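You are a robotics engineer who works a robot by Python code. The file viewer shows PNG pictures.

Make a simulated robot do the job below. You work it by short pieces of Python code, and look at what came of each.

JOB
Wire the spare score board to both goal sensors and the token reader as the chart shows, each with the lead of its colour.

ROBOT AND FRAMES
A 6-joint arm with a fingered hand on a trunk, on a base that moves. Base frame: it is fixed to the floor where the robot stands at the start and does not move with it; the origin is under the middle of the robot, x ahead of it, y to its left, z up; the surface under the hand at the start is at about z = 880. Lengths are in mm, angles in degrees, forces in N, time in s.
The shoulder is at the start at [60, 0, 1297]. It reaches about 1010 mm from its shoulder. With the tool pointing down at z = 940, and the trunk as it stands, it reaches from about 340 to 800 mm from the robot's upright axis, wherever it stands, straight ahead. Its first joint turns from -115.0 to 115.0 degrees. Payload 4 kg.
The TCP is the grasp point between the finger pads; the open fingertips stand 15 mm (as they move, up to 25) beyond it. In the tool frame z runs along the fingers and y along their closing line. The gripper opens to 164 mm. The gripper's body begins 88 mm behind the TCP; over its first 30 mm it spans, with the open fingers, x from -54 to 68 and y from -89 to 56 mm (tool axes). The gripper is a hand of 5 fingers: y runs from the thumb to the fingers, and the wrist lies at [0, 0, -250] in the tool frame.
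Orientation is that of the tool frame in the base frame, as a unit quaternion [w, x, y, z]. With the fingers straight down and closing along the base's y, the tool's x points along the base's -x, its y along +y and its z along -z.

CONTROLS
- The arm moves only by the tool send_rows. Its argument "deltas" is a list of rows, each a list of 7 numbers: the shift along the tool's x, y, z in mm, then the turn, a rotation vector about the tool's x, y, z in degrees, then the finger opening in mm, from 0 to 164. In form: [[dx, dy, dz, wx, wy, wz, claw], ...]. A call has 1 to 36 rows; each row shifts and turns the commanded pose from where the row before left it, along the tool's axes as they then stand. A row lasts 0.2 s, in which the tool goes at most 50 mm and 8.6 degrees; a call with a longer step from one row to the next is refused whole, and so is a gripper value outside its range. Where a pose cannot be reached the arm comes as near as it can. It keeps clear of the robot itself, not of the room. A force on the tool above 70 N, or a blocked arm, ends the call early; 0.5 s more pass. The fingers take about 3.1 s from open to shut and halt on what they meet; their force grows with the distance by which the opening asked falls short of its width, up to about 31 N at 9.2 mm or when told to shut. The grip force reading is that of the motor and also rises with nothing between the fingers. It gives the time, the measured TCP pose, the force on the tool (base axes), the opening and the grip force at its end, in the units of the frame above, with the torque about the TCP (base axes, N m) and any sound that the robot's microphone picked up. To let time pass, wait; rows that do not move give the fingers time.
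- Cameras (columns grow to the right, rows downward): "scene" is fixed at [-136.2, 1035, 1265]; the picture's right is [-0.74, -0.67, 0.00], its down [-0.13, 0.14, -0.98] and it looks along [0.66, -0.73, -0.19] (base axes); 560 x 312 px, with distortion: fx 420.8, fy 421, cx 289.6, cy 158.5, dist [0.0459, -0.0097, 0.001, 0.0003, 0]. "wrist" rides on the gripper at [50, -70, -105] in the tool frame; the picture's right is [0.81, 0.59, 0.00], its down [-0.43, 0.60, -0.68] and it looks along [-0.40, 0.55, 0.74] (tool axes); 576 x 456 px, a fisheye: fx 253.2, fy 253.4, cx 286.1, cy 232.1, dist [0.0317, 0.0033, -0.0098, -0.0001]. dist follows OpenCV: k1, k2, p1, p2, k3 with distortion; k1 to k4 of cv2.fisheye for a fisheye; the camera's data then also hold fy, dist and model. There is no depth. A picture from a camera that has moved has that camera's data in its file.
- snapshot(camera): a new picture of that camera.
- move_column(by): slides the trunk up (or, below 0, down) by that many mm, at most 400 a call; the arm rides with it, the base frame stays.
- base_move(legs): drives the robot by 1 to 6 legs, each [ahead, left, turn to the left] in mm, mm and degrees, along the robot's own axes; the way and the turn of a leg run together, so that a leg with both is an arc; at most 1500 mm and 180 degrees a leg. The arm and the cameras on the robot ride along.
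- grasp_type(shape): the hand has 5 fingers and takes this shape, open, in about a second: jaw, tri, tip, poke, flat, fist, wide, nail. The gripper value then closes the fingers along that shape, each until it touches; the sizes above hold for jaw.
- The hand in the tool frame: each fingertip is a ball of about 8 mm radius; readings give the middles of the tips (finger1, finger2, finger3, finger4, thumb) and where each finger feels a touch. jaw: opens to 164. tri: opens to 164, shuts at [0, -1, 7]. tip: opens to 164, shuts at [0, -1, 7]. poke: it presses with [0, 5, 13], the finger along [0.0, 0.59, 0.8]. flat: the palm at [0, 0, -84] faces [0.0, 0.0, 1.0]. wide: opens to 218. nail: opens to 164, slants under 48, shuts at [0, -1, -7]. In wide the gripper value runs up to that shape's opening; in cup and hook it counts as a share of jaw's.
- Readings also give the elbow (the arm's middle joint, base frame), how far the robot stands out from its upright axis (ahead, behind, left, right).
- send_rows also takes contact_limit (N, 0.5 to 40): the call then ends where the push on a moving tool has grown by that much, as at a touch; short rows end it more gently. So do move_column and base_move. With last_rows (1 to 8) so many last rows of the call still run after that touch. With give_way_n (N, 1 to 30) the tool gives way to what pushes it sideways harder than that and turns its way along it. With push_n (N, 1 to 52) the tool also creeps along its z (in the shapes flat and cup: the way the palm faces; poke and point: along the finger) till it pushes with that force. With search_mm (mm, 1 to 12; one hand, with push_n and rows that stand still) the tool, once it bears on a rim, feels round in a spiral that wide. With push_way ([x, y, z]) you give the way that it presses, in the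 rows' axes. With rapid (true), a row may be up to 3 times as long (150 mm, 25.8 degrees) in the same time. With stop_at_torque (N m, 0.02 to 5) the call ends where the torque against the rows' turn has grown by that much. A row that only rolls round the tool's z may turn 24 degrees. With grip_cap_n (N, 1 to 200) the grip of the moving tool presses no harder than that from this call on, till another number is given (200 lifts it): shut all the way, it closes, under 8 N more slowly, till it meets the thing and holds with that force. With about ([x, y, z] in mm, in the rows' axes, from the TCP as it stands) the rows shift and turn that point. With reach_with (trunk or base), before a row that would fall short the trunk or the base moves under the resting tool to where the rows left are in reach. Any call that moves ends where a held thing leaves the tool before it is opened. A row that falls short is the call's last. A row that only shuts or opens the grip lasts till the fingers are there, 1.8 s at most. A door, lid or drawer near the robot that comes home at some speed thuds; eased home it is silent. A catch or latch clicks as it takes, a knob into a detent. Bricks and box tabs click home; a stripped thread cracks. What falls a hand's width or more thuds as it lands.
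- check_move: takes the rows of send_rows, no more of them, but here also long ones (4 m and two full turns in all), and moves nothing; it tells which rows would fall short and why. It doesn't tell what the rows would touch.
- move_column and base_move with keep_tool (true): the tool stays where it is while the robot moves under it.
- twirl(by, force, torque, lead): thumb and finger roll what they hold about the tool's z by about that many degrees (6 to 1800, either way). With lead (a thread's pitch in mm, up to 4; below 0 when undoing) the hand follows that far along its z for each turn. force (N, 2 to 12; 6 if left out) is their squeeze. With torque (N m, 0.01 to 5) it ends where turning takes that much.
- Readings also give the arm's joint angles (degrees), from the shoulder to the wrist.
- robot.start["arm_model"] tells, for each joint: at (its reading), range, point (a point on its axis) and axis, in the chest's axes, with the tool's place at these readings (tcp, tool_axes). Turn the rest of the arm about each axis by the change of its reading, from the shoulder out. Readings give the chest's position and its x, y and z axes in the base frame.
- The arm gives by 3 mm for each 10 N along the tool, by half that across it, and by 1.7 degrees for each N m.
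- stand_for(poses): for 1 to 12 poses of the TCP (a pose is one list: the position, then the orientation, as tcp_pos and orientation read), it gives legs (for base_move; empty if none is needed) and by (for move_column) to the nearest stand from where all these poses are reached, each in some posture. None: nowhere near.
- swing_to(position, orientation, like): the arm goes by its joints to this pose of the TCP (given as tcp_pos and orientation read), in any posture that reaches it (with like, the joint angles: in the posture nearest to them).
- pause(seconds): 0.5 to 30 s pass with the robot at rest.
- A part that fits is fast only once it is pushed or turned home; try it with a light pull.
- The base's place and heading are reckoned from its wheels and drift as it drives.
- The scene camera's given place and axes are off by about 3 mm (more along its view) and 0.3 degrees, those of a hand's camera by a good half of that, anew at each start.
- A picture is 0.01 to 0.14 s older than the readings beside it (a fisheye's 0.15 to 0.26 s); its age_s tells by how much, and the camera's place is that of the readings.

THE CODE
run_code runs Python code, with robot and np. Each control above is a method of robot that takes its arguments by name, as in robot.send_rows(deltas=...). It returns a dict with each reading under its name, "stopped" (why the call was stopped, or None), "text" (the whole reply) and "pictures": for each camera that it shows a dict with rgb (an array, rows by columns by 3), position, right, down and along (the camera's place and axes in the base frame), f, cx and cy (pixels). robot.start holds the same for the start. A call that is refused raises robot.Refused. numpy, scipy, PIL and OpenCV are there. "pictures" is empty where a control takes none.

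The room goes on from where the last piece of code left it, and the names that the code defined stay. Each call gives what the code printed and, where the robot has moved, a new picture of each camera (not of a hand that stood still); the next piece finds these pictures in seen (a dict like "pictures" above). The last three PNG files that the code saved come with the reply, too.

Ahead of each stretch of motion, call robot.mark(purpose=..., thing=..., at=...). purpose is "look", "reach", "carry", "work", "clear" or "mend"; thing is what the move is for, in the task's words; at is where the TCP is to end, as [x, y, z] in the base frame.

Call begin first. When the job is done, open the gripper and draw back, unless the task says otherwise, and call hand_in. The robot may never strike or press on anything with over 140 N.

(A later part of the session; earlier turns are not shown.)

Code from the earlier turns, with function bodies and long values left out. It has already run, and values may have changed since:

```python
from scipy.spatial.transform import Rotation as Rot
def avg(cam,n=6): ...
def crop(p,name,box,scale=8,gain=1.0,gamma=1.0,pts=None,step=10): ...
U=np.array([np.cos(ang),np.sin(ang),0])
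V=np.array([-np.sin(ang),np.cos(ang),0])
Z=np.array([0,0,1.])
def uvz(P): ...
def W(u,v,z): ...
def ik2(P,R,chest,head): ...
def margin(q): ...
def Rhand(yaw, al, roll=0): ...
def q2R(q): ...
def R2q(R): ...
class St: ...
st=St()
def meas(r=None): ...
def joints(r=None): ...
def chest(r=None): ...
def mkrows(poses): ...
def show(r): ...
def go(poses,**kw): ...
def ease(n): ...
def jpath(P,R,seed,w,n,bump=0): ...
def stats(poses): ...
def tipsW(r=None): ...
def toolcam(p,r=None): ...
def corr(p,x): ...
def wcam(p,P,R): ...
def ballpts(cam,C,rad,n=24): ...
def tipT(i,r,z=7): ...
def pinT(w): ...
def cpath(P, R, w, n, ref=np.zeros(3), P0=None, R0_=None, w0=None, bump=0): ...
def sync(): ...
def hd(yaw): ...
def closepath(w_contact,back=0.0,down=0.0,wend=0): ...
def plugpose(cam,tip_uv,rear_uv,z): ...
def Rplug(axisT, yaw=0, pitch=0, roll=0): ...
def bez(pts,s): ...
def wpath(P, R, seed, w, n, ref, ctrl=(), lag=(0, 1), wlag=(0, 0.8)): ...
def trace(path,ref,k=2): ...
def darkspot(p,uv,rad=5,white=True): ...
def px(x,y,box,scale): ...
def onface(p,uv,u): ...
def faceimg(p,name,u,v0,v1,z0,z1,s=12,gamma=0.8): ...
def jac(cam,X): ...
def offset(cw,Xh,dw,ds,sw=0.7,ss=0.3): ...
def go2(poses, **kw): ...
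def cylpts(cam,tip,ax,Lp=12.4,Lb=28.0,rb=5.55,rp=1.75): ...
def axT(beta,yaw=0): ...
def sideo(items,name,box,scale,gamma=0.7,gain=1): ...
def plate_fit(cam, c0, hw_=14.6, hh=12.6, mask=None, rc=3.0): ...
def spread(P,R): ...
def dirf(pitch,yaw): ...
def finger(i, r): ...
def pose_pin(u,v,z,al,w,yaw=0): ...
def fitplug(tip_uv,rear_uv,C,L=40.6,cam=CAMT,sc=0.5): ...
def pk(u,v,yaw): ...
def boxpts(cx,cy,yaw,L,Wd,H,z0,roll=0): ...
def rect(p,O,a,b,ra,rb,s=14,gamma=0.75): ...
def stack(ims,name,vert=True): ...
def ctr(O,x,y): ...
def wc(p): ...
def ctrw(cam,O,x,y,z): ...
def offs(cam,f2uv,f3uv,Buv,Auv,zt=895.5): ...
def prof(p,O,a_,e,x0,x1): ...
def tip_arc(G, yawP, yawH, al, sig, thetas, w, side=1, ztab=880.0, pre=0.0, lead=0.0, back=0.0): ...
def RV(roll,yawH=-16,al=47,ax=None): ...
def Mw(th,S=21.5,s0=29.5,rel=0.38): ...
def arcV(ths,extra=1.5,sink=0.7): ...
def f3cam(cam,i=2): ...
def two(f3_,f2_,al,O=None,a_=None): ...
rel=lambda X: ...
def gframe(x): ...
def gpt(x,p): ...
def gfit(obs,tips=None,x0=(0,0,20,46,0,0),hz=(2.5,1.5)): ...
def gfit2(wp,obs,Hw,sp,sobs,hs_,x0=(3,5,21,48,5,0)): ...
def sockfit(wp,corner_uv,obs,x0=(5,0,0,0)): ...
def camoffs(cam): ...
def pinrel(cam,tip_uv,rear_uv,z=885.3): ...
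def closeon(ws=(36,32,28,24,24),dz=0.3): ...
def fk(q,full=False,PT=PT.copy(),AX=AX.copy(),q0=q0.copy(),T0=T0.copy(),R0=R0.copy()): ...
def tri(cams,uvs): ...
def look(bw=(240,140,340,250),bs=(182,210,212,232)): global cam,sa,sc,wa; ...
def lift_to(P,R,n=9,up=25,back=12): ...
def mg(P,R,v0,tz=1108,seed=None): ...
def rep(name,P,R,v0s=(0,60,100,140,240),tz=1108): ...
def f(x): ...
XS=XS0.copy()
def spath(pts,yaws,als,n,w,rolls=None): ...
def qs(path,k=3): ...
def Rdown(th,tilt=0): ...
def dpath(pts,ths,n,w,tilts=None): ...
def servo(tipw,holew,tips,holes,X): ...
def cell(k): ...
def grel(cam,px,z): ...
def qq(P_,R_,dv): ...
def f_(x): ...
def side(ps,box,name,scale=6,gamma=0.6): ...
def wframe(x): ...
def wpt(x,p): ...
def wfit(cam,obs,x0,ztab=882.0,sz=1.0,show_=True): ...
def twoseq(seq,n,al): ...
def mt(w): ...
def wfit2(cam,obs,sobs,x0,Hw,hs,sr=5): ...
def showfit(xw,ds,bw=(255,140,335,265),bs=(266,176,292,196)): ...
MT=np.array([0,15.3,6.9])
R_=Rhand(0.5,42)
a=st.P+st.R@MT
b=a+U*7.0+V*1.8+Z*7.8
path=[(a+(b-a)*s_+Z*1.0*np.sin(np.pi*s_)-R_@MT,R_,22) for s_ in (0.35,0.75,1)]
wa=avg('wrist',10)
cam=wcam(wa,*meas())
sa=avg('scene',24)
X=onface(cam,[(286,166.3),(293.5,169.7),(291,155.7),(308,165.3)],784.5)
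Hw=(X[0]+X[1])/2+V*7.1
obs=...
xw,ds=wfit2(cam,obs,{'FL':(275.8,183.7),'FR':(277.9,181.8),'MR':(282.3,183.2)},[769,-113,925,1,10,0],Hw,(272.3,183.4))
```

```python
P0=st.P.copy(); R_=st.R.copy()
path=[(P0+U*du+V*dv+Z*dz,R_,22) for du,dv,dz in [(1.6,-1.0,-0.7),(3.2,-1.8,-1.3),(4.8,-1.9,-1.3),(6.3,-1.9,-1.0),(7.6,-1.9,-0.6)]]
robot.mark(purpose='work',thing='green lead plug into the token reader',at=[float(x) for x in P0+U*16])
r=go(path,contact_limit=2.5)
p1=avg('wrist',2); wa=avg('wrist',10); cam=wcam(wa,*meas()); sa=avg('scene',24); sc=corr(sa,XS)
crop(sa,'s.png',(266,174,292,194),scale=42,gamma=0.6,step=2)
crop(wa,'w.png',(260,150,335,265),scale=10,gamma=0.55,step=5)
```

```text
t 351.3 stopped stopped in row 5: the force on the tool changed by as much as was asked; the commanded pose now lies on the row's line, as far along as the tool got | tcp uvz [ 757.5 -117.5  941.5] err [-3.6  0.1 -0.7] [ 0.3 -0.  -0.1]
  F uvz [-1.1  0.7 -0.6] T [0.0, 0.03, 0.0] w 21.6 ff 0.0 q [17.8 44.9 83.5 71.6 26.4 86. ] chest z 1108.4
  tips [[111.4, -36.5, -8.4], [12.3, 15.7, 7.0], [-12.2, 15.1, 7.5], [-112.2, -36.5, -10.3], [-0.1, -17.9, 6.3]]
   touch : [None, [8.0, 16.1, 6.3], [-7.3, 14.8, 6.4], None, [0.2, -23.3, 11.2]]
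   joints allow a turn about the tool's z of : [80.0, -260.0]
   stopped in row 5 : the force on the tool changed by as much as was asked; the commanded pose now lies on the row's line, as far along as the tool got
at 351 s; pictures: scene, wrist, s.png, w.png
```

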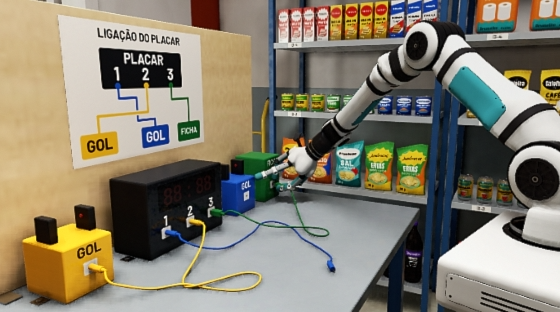

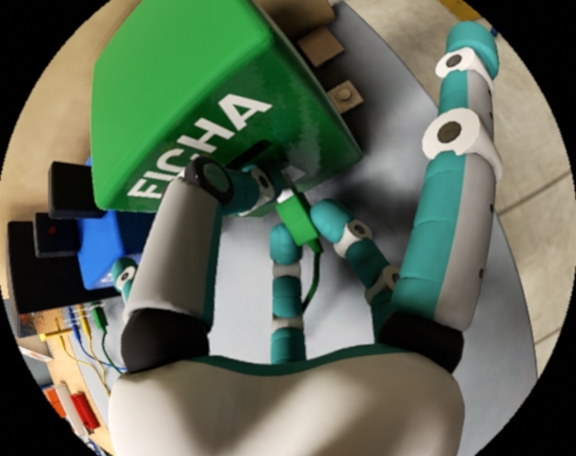

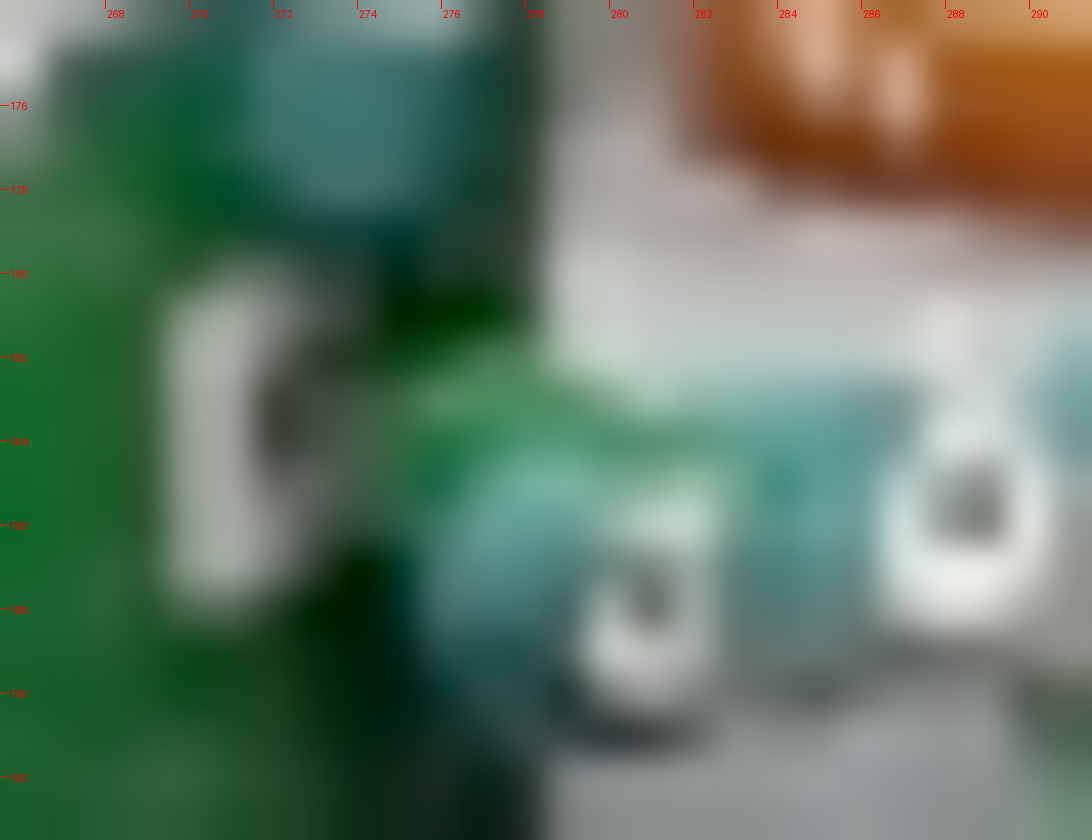

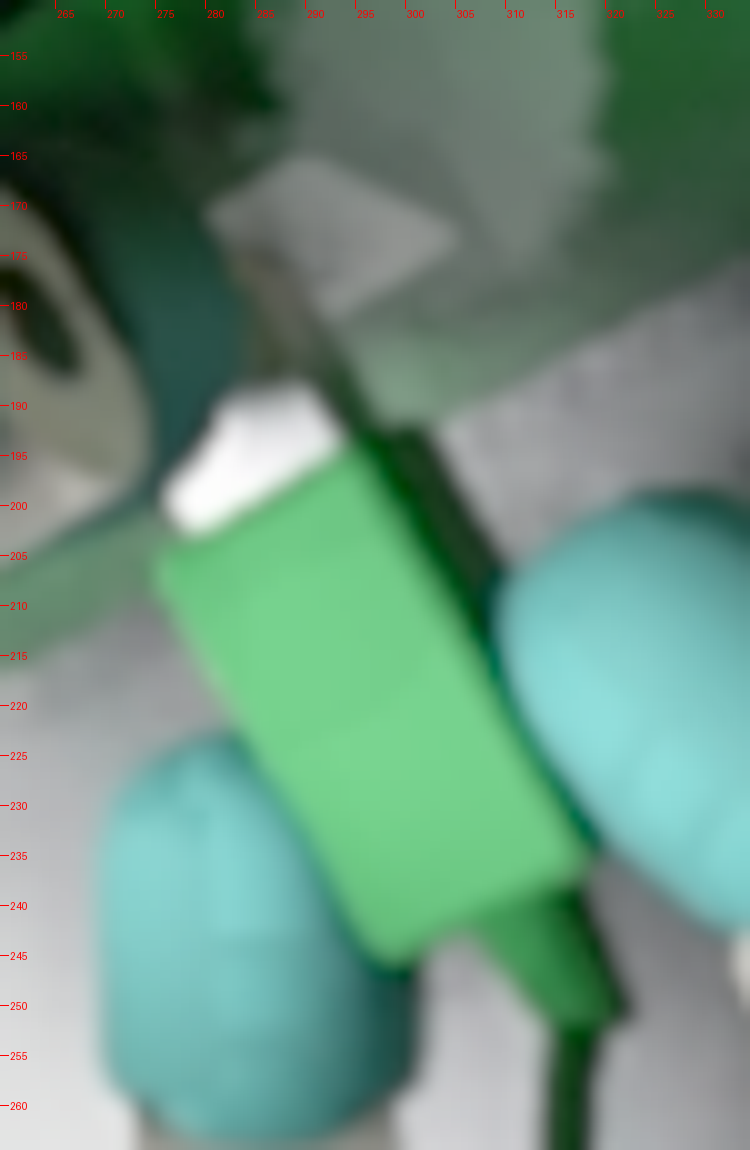

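```python
sync(); st.w=22
M0=st.P+st.R@MT; path=[]
for al_,du,dv,dz in [(39,1.2,1.0,-1.5),(36,2.8,1.3,-2.6),(33,4.0,1.3,-1.0),(30,5.0,1.4,1.6),(27,6.0,1.5,4.4),(24,6.8,1.6,6.8)]:
    R_=Rhand(0.5,al_); path.append((M0+W(du,dv,dz)-R_@MT,R_,22))
print(uvz(M0).round(1)); stats(path); qs(path,2)
r=go(path,contact_limit=5)
p1=avg('wrist',2); wa=avg('wrist',10); cam=wcam(wa,*meas()); sa=avg('scene',24); sc=corr(sa,XS)
Pm,Rm=meas(); print('pinch',uvz(Pm+Rm@MT).round(1),'dip',np.degrees(np.arcsin(-Rm[2,2])).round(1))
crop(sa,'s.png',(266,174,292,194),scale=42,gamma=0.6,step=2)
crop(wa,'w.png',(260,150,335,265),scale=10,gamma=0.55,step=5)
```

```text
[ 752.4 -117.5  925.5]
n 6 max step 2.9 3.0
[19. 46. 87. 91. 28. 67.] 53 0.0
[ 19.  46.  89. 106.  32.  52.] 49 0.0
[ 20.  47.  91. 116.  37.  41.] 44 0.0
least 44
t 353.0 stopped stopped in row 6: the force on the tool changed by as much as was asked; the commanded pose now lies on the row's line, as far along as the tool got | tcp uvz [ 758.  -115.2  941.9] err [-1.1  0.7 -7.2] [-2.5  6.9  0.1]
  F uvz [-2.  -0.7 -1.7] T [-0.04, 0.06, -0.02] w 23.3 ff 0.1 q [ 19.1  45.3  89.5 104.3  30.8  52.8] chest z 1108.4
  tips [[110.6, -36.1, -10.4], [13.9, 17.1, 6.5], [-12.8, 17.0, 6.4], [-112.2, -36.5, -10.3], [0.1, -18.8, 7.2]]
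   touch : [None, [7.6, 17.2, 6.9], [-8.7, 16.4, 7.1], None, None]
   joints allow a turn about the tool's z of : [120.0, -220.0]
   stopped in row 6 : the force on the tool changed by as much as was asked; the commanded pose now lies on the row's line, as far along as the tool got
pinch [ 756.  -115.3  925.2] dip 31.4
at 353 s; pictures: scene, wrist, s.png, w.png
```

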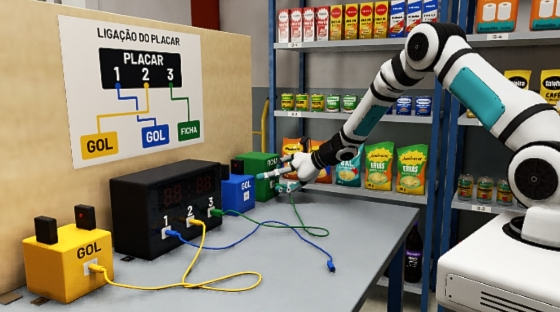

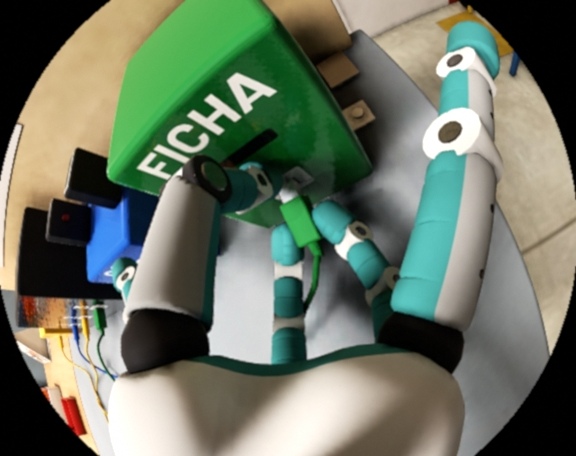

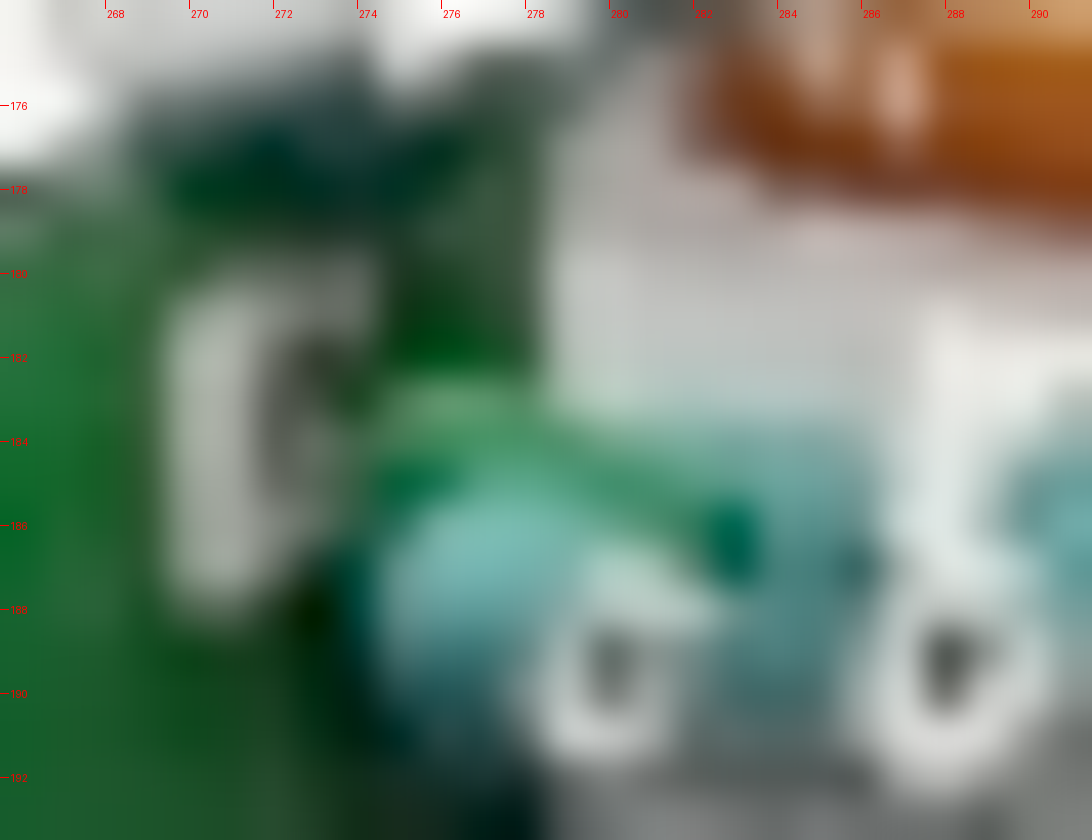

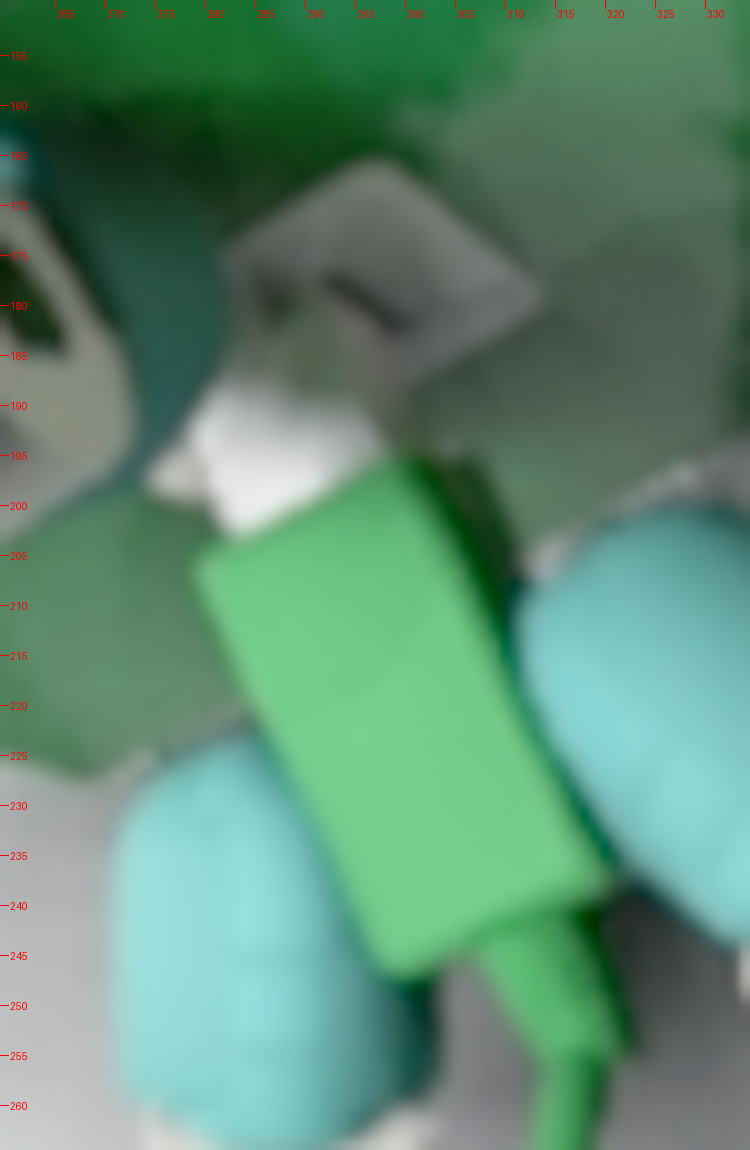

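```python
X=onface(cam,[(292,176.7),(300.5,182.3),(297,164),(315,179)],784.5); print([uvz(x).round(1) for x in X])
Hw=(X[0]+X[1])/2+V*7.1; print(uvz(Hw).round(1))
obs={'FL':(278.3,205),'FR':(300,194.5),'RL':(298.3,248.5),'RR':(320.3,238.5),'FRb':(307,194),'N0R':(298.5,195),'N0L':(282.7,203.5),'REL':(318.5,255.5)}
xw,ds=wfit2(cam,obs,{'FL':(274.3,184.2),'FR':(276.5,182.5),'MR':(280.8,184.3),'RR':(283.6,185.6)},[774,-115,925,1,15,0],Hw,(272.3,183.4)); print(ds)
showfit(xw,ds,bw=(260,150,335,265),bs=(266,174,292,194))
o,ax,lf,up=wframe(xw); Pm,Rm=meas(); Mm=Pm+Rm@np.array([0.5,17,6.5]); print('pinch in plug axes',[round(float((Mm-o)@e),1) for e in (ax,lf,up)])
```

```text
[array([ 784.5, -122.7,  933.2]), array([ 784.5, -123. ,  922.5]), array([ 784.5, -131.2,  941.9]), array([ 784.5, -131.2,  916.9])]
[ 784.5 -115.8  927.8]
shoulder [ 775.2 -115.2  924.5] yaw,pitch,roll [-1.5 16.9 -1.6] scale 1.053 cost 6.2 sd [0.4 0.3 0.7 0.8 1.7 2.  0. ]
hole - tip [-2.8 -0.2 -0.4]
[0.30174157 0.10683935]
pinch in plug axes [-19.7, -1.3, 5.4]
at 353 s; pictures: s.png, w.png
```

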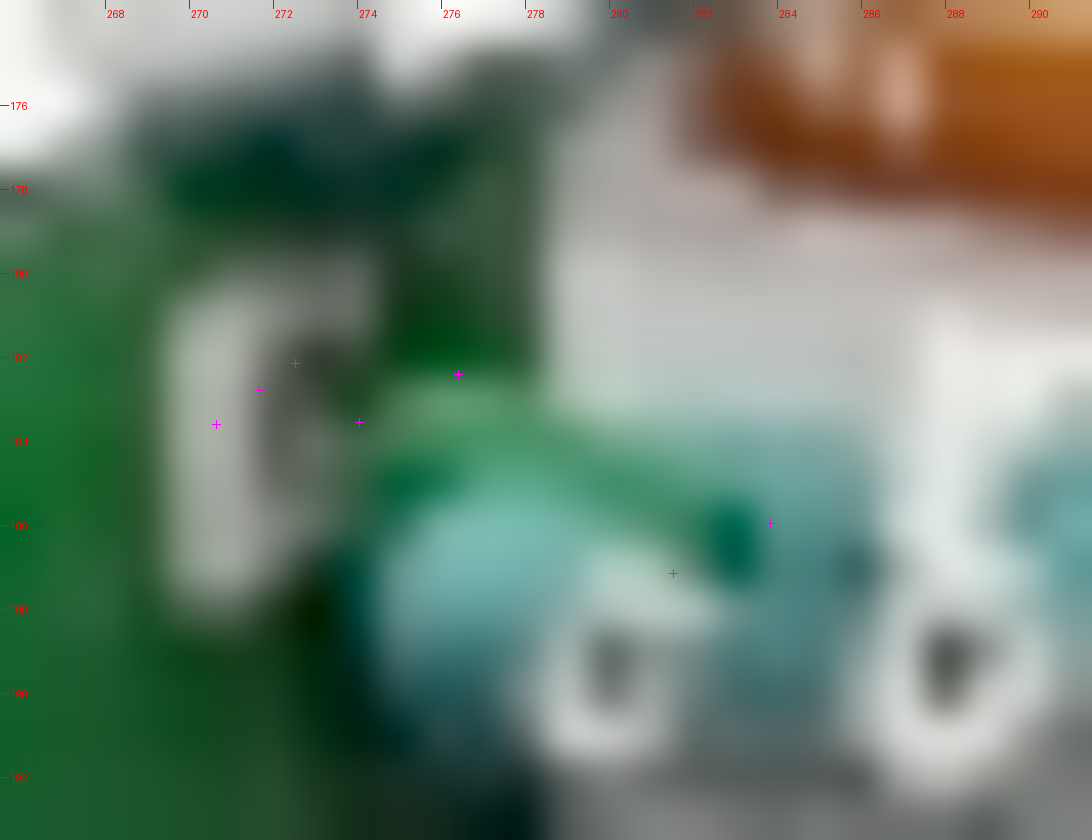

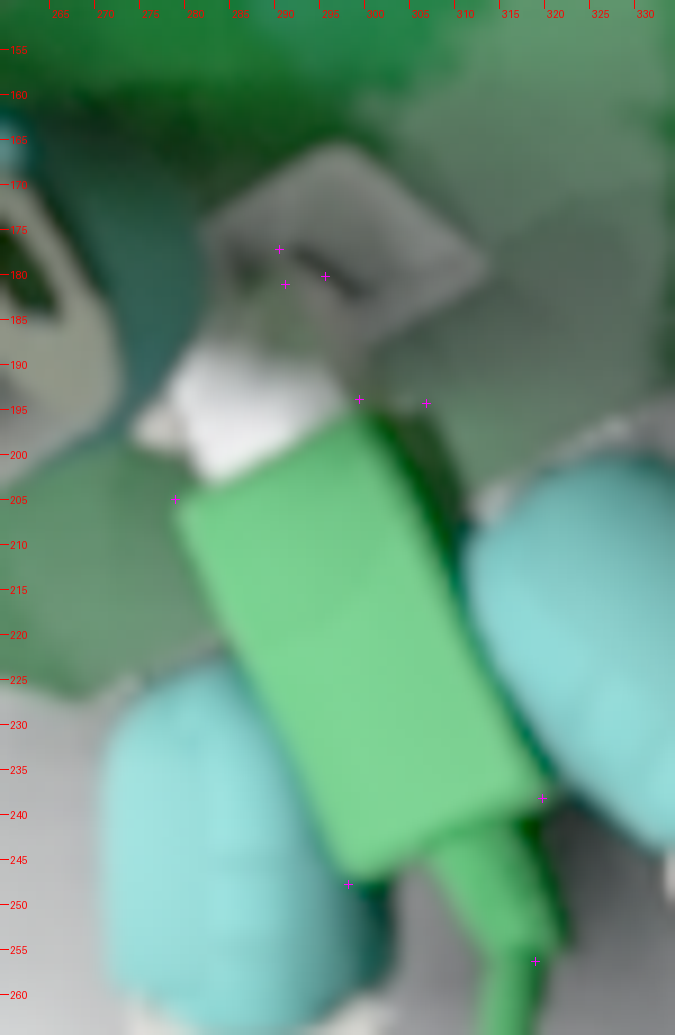

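```python
sync(); st.w=22
MT=np.array([0,16.3,6.7]); M0=st.P+st.R@MT; R0_=st.R.copy(); R1=Rhand(0.3,21); rv=Rot.from_matrix(R1@R0_.T).as_rotvec(); path=[]
for s_ in (0.15,0.35,0.55,0.75,0.92,1):
    R_=Rot.from_rotvec(rv*s_).as_matrix()@R0_; path.append((M0+Z*8.6*s_+U*(0.5+2.3*s_)-V*0.5*s_-R_@MT,R_,22))
robot.mark(purpose='work',thing='green lead plug into the token reader',at=[float(x) for x in path[-1][0]+U*8])
r=go(path+[path[-1]])
p1=avg('wrist',2); wa=avg('wrist',10); cam=wcam(wa,*meas()); sa=avg('scene',24); sc=corr(sa,XS)
Pm,Rm=meas(); print('pinch',uvz(Pm+Rm@MT).round(1),'dip',np.degrees(np.arcsin(-Rm[2,2])).round(1))
crop(sa,'s.png',(266,172,292,192),scale=42,gamma=0.6,step=2)
crop(wa,'w.png',(260,155,335,270),scale=10,gamma=0.55,step=5)
```

```text
t 354.9 stopped None | tcp uvz [ 753.6 -116.5  946.5] err [-4.1 -0.7 -4.2] [ 0.3  0.5 -0.3]
  F uvz [-6.6  0.4 -3.9] T [-0.06, 0.2, 0.01] w 21.7 ff 0.1 q [ 20.4  46.7  93.  121.1  40.5  36.9] chest z 1108.4
  tips [[112.3, -36.2, -10.2], [13.9, 17.1, 6.5], [-12.8, 17.0, 6.4], [-112.2, -36.5, -10.3], [0.1, -18.8, 7.2]]
   touch : [None, [8.1, 16.1, 7.9], [-8.1, 16.3, 6.3], None, None]
   joints allow a turn about the tool's z of : [130.0, -210.0]
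pinch [ 753.9 -116.4  928.9] dip 21.4
at 357 s; pictures: scene, wrist, s.png, w.png
```

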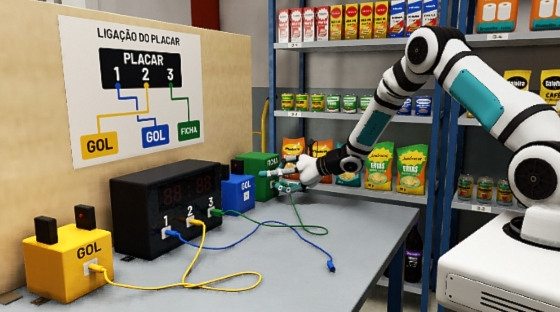

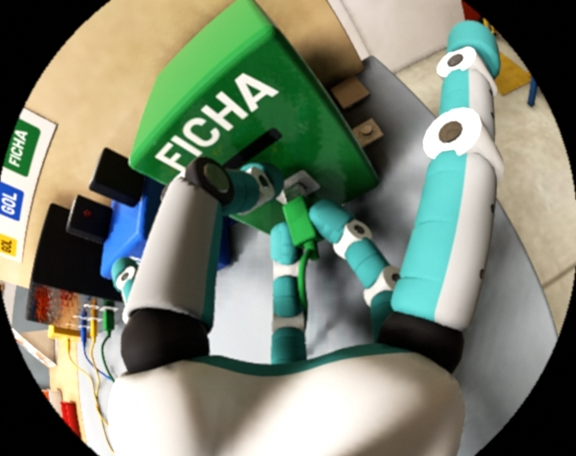

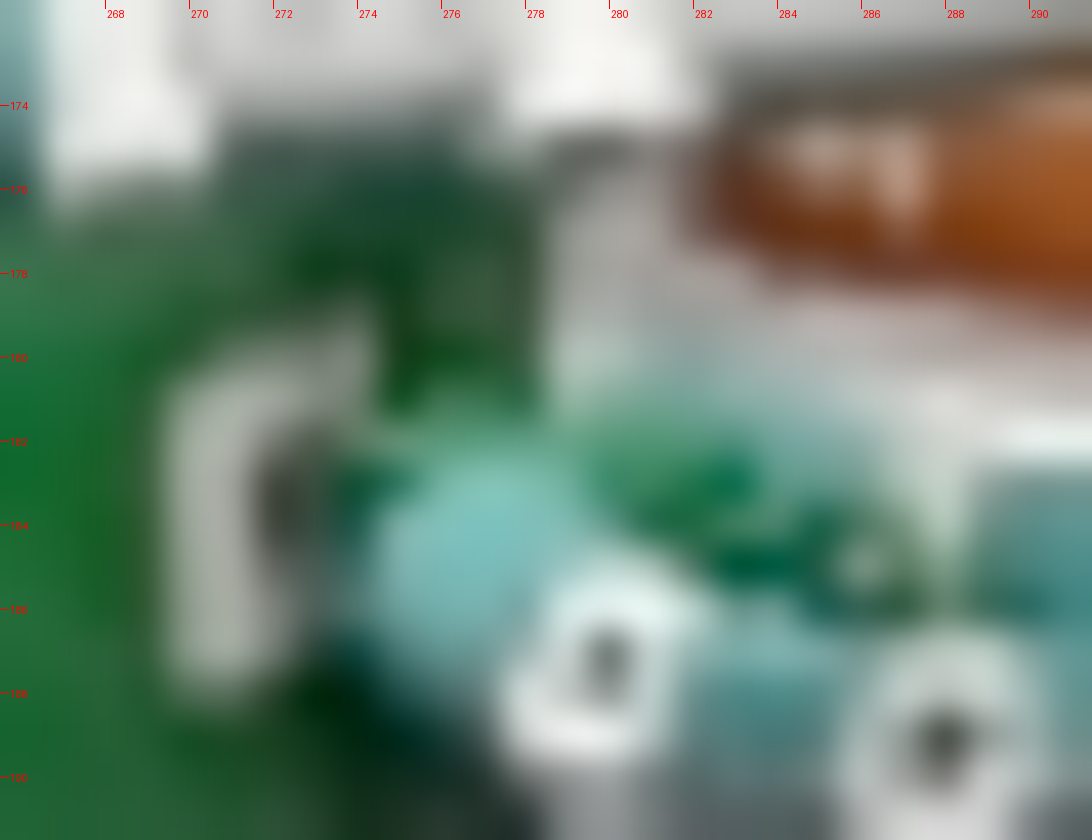

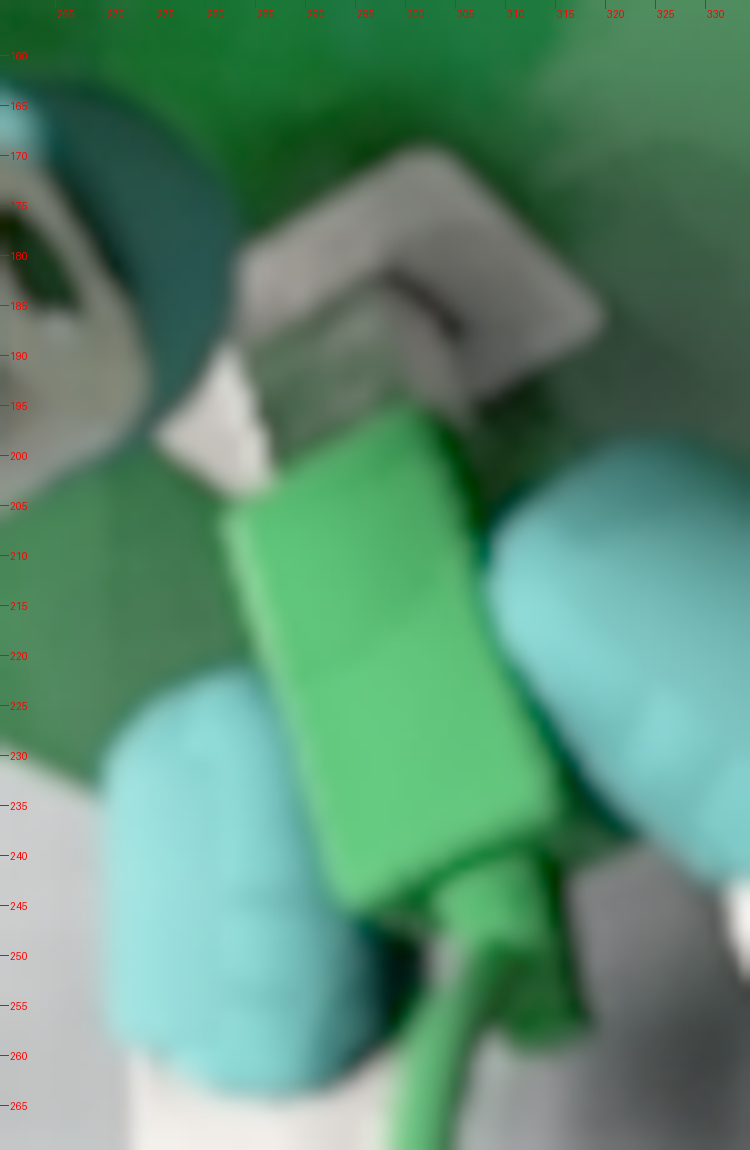

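```python
r=robot.pause(seconds=0.5); st.r=r; show(r)
p1=avg('wrist',2); wa=avg('wrist',10); cam=wcam(wa,*meas()); sa=avg('scene',24); sc=corr(sa,XS)
Pm,Rm=meas(); print('pinch',uvz(Pm+Rm@MT).round(1),'dip',np.degrees(np.arcsin(-Rm[2,2])).round(1))
crop(sa,'s.png',(266,172,300,200),scale=32,gamma=0.6,step=2)
side([p1,wa],(260,155,340,285),'w.png',8,0.55)
```

```text
t 357.2 stopped None | tcp uvz [ 755.8 -116.4  947.9] err [-1.8 -0.6 -2.8] [ 0.3  0.3 -0.3]
  F uvz [-3.6 -0.1 -3.1] T [-0.01, 0.15, 0.0] w 21.6 ff 0.1 q [ 20.3  46.7  92.8 121.3  40.6  36.9] chest z 1108.4
  tips [[112.3, -36.2, -10.2], [11.8, 14.1, 6.3], [-12.4, 14.5, 6.9], [-112.2, -36.5, -10.3], [0.1, -18.8, 7.2]]
   mean force : [-3.77, -1.9, -2.53]
   touch : [None, [7.4, 13.4, 9.8], [-8.3, 14.1, 10.3], None, None]
pinch [ 756.2 -116.3  930.3] dip 21.2
at 357 s; pictures: scene, wrist, s.png, t.png, w.png
```

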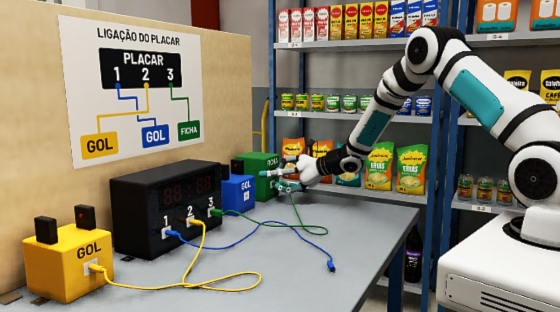

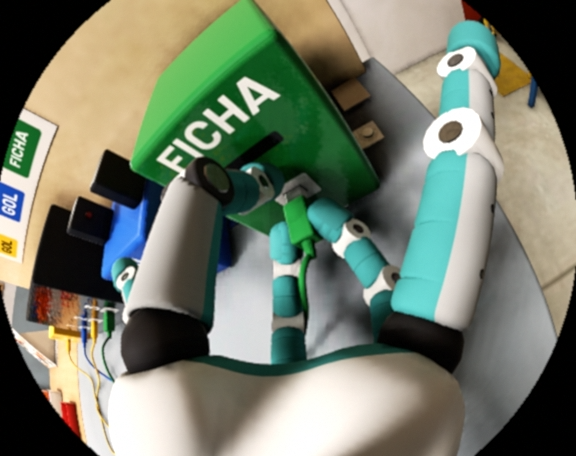

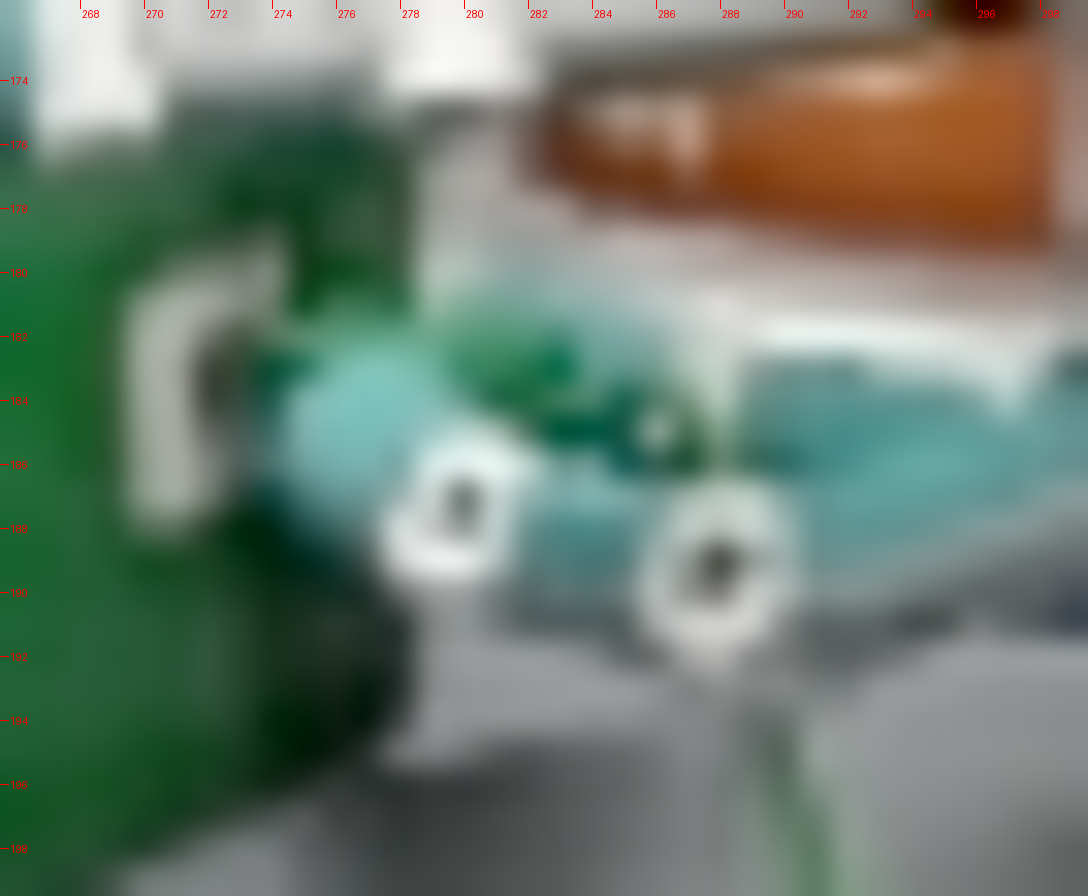

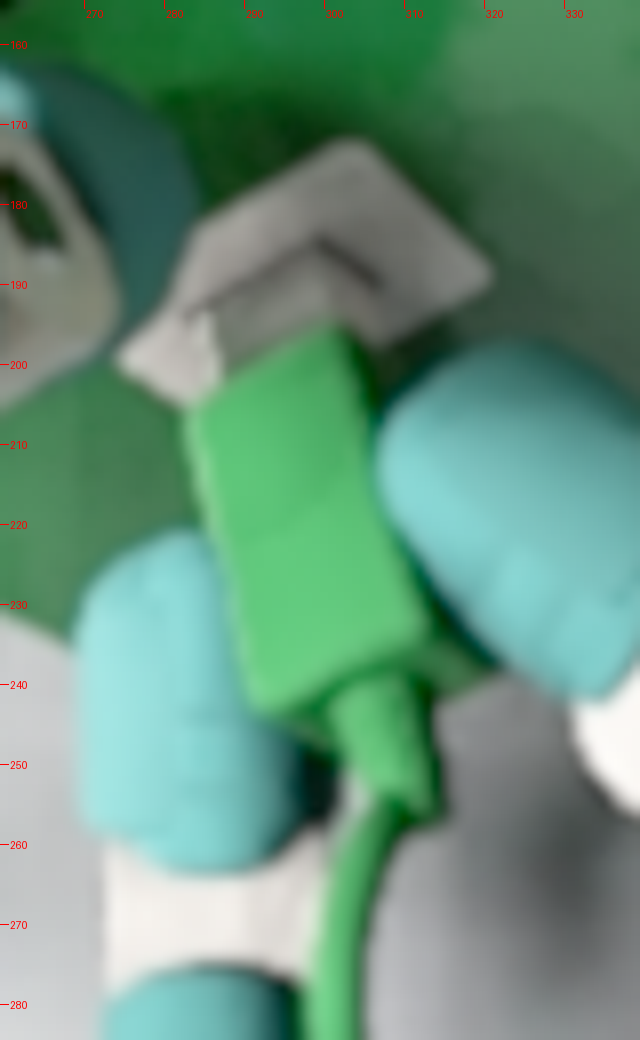

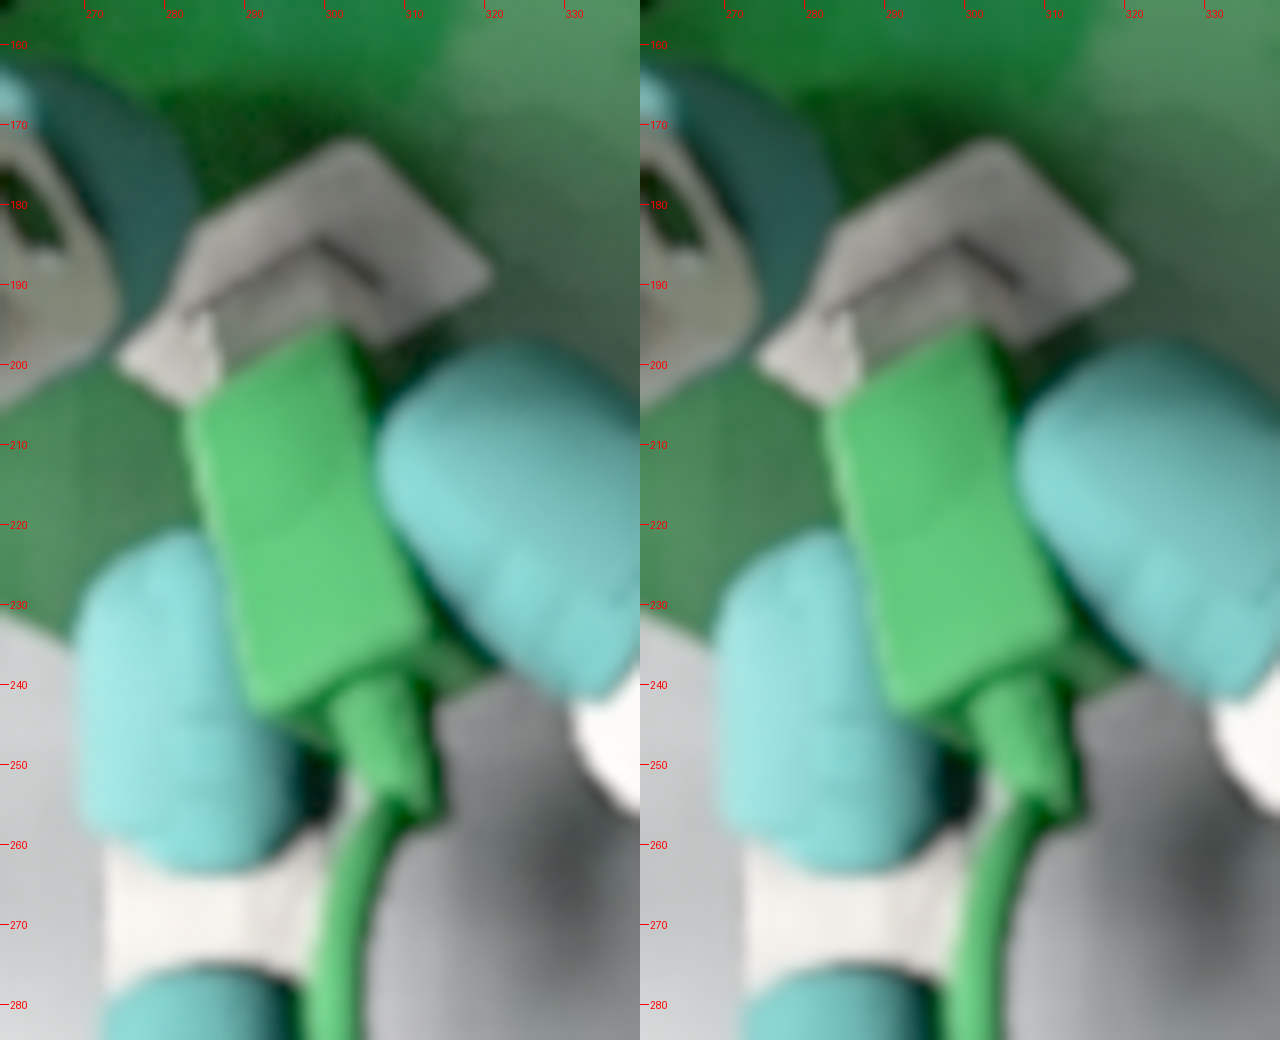

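```python
X=onface(cam,[(299.3,183.7),(308,190.3),(303,170.7),(322.5,188.7),(282,194.3)],784.5); print([uvz(x).round(1) for x in X])
Hw=(X[0]+X[1])/2+V*((X[4]-X[0])@V/2); print(uvz(Hw).round(1))
obs={'FL':(282.3,205.5),'FR':(301.7,194.3),'RL':(291.3,244.3),'RR':(313,233),'RRb':(321.5,238.5),'N0L':(287.3,202.7),'REL':(311,256)}
xw,ds=wfit2(cam,obs,{'FL':(273.3,182.8),'FR':(275.6,181.2),'RR':(283.2,182)},[777,-116,927,0,0,0],Hw,(272.3,183.4)); print(ds)
showfit(xw,ds,bw=(260,160,335,275),bs=(266,172,292,192))
o,ax,lf,up=wframe(xw); Pm,Rm=meas(); Mm=Pm+Rm@np.array([0,14.3,6.6]); print('pinch in plug axes',[round(float((Mm-o)@e),1) for e in (ax,lf,up)])
```

```text
[array([ 784.5, -123.3,  933.6]), array([ 784.5, -123.9,  923.4]), array([ 784.5, -131.3,  942.1]), array([ 784.5, -131.9,  917. ]), array([ 784.5, -109.7,  933.5])]
[ 784.5 -116.8  928.5]
shoulder [ 775.8 -116.1  928.6] yaw,pitch,roll [-1.9  0.5 -1.3] scale 1.021 cost 6.4 sd [0.6 0.4 0.7 0.9 1.5 2.  0. ]
hole - tip [-3.5 -0.3 -0.2]
[0.14956406 0.37352008]
pinch in plug axes [-18.9, -0.9, 3.7]
at 357 s; pictures: s.png, w.png
```

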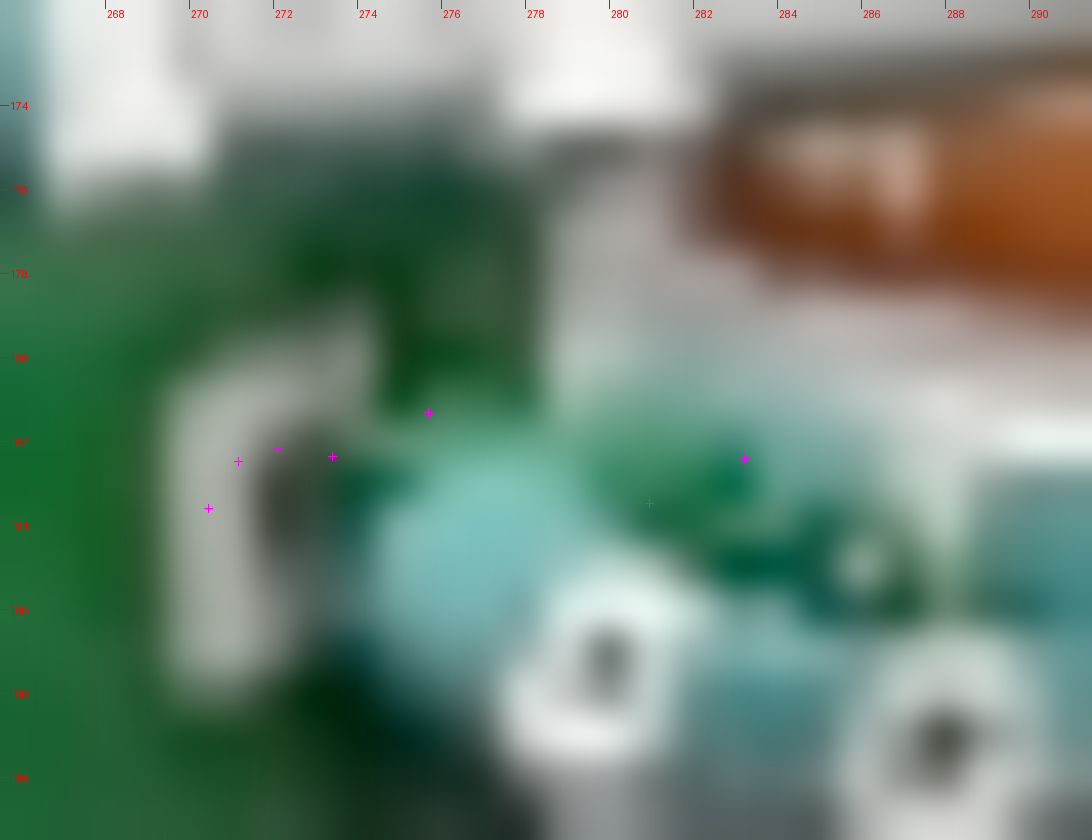

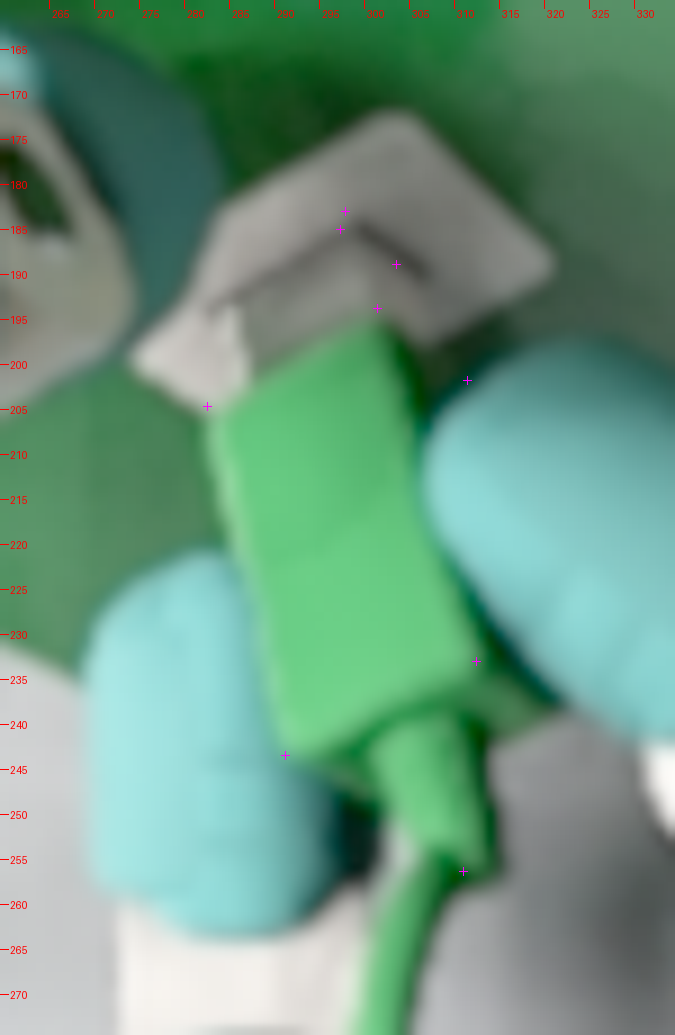

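```python
P0=st.P.copy(); R_=st.R.copy()
path=[(P0+W(du,dv,dz),R_,22) for du,dv,dz in [(0.5,-0.3,-1.2),(1.8,-0.5,-2.2),(3.4,-0.6,-2.4),(5,-0.6,-2.4),(6.6,-0.6,-2.4),(8.2,-0.6,-2.4),(9.8,-0.6,-2.4),(11.4,-0.6,-2.4),(13,-0.6,-2.4)]]
r=go2(path,contact_limit=10)
p1=avg('wrist',2); wa=avg('wrist',10); cam=wcam(wa,*meas()); sa=avg('scene',24); sc=corr(sa,XS)
Pm,Rm=meas(); print('pinch',uvz(Pm+Rm@MT).round(1),'dip',np.degrees(np.arcsin(-Rm[2,2])).round(1),'cmd moved',uvz(st.P-P0).round(1))
crop(sa,'s.png',(266,172,300,200),scale=32,gamma=0.6,step=2)
side([p1,wa],(260,160,340,285),'w.png',8,0.55)
```

```text
t 359.2 stopped stopped in row 7: the force on the tool changed by as much as was asked; the commanded pose now lies on the row's line, as far along as the tool got | tcp uvz [ 761.4 -116.6  947.2] err [-9.3 -0.2 -1.1] [0.3 0.3 0.1]
  F uvz [-3.6  0.8 -0.8] T [0.05, 0.11, -0.02] w 22.1 ff 0.0 q [ 20.2  47.3  91.6 120.6  40.2  37.5] chest z 1108.4
  tips [[112.3, -36.2, -10.2], [11.8, 14.1, 6.3], [-12.7, 15.2, 6.7], [-112.2, -36.5, -10.3], [-0.6, -19.5, 6.1]]
   touch : [None, [8.0, 15.2, 9.6], [-8.5, 15.6, 10.4], None, None]
   joints allow a turn about the tool's z of : [130.0, -210.0]
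   stopped in row 7 : the force on the tool changed by as much as was asked; the commanded pose now lies on the row's line, as far along as the tool got
pinch [ 761.7 -116.5  929.6] dip 21.3 cmd moved [ 5.6 -0.6 -2.4]
at 359 s; pictures: scene, wrist, s.png, t.png, w.png
```

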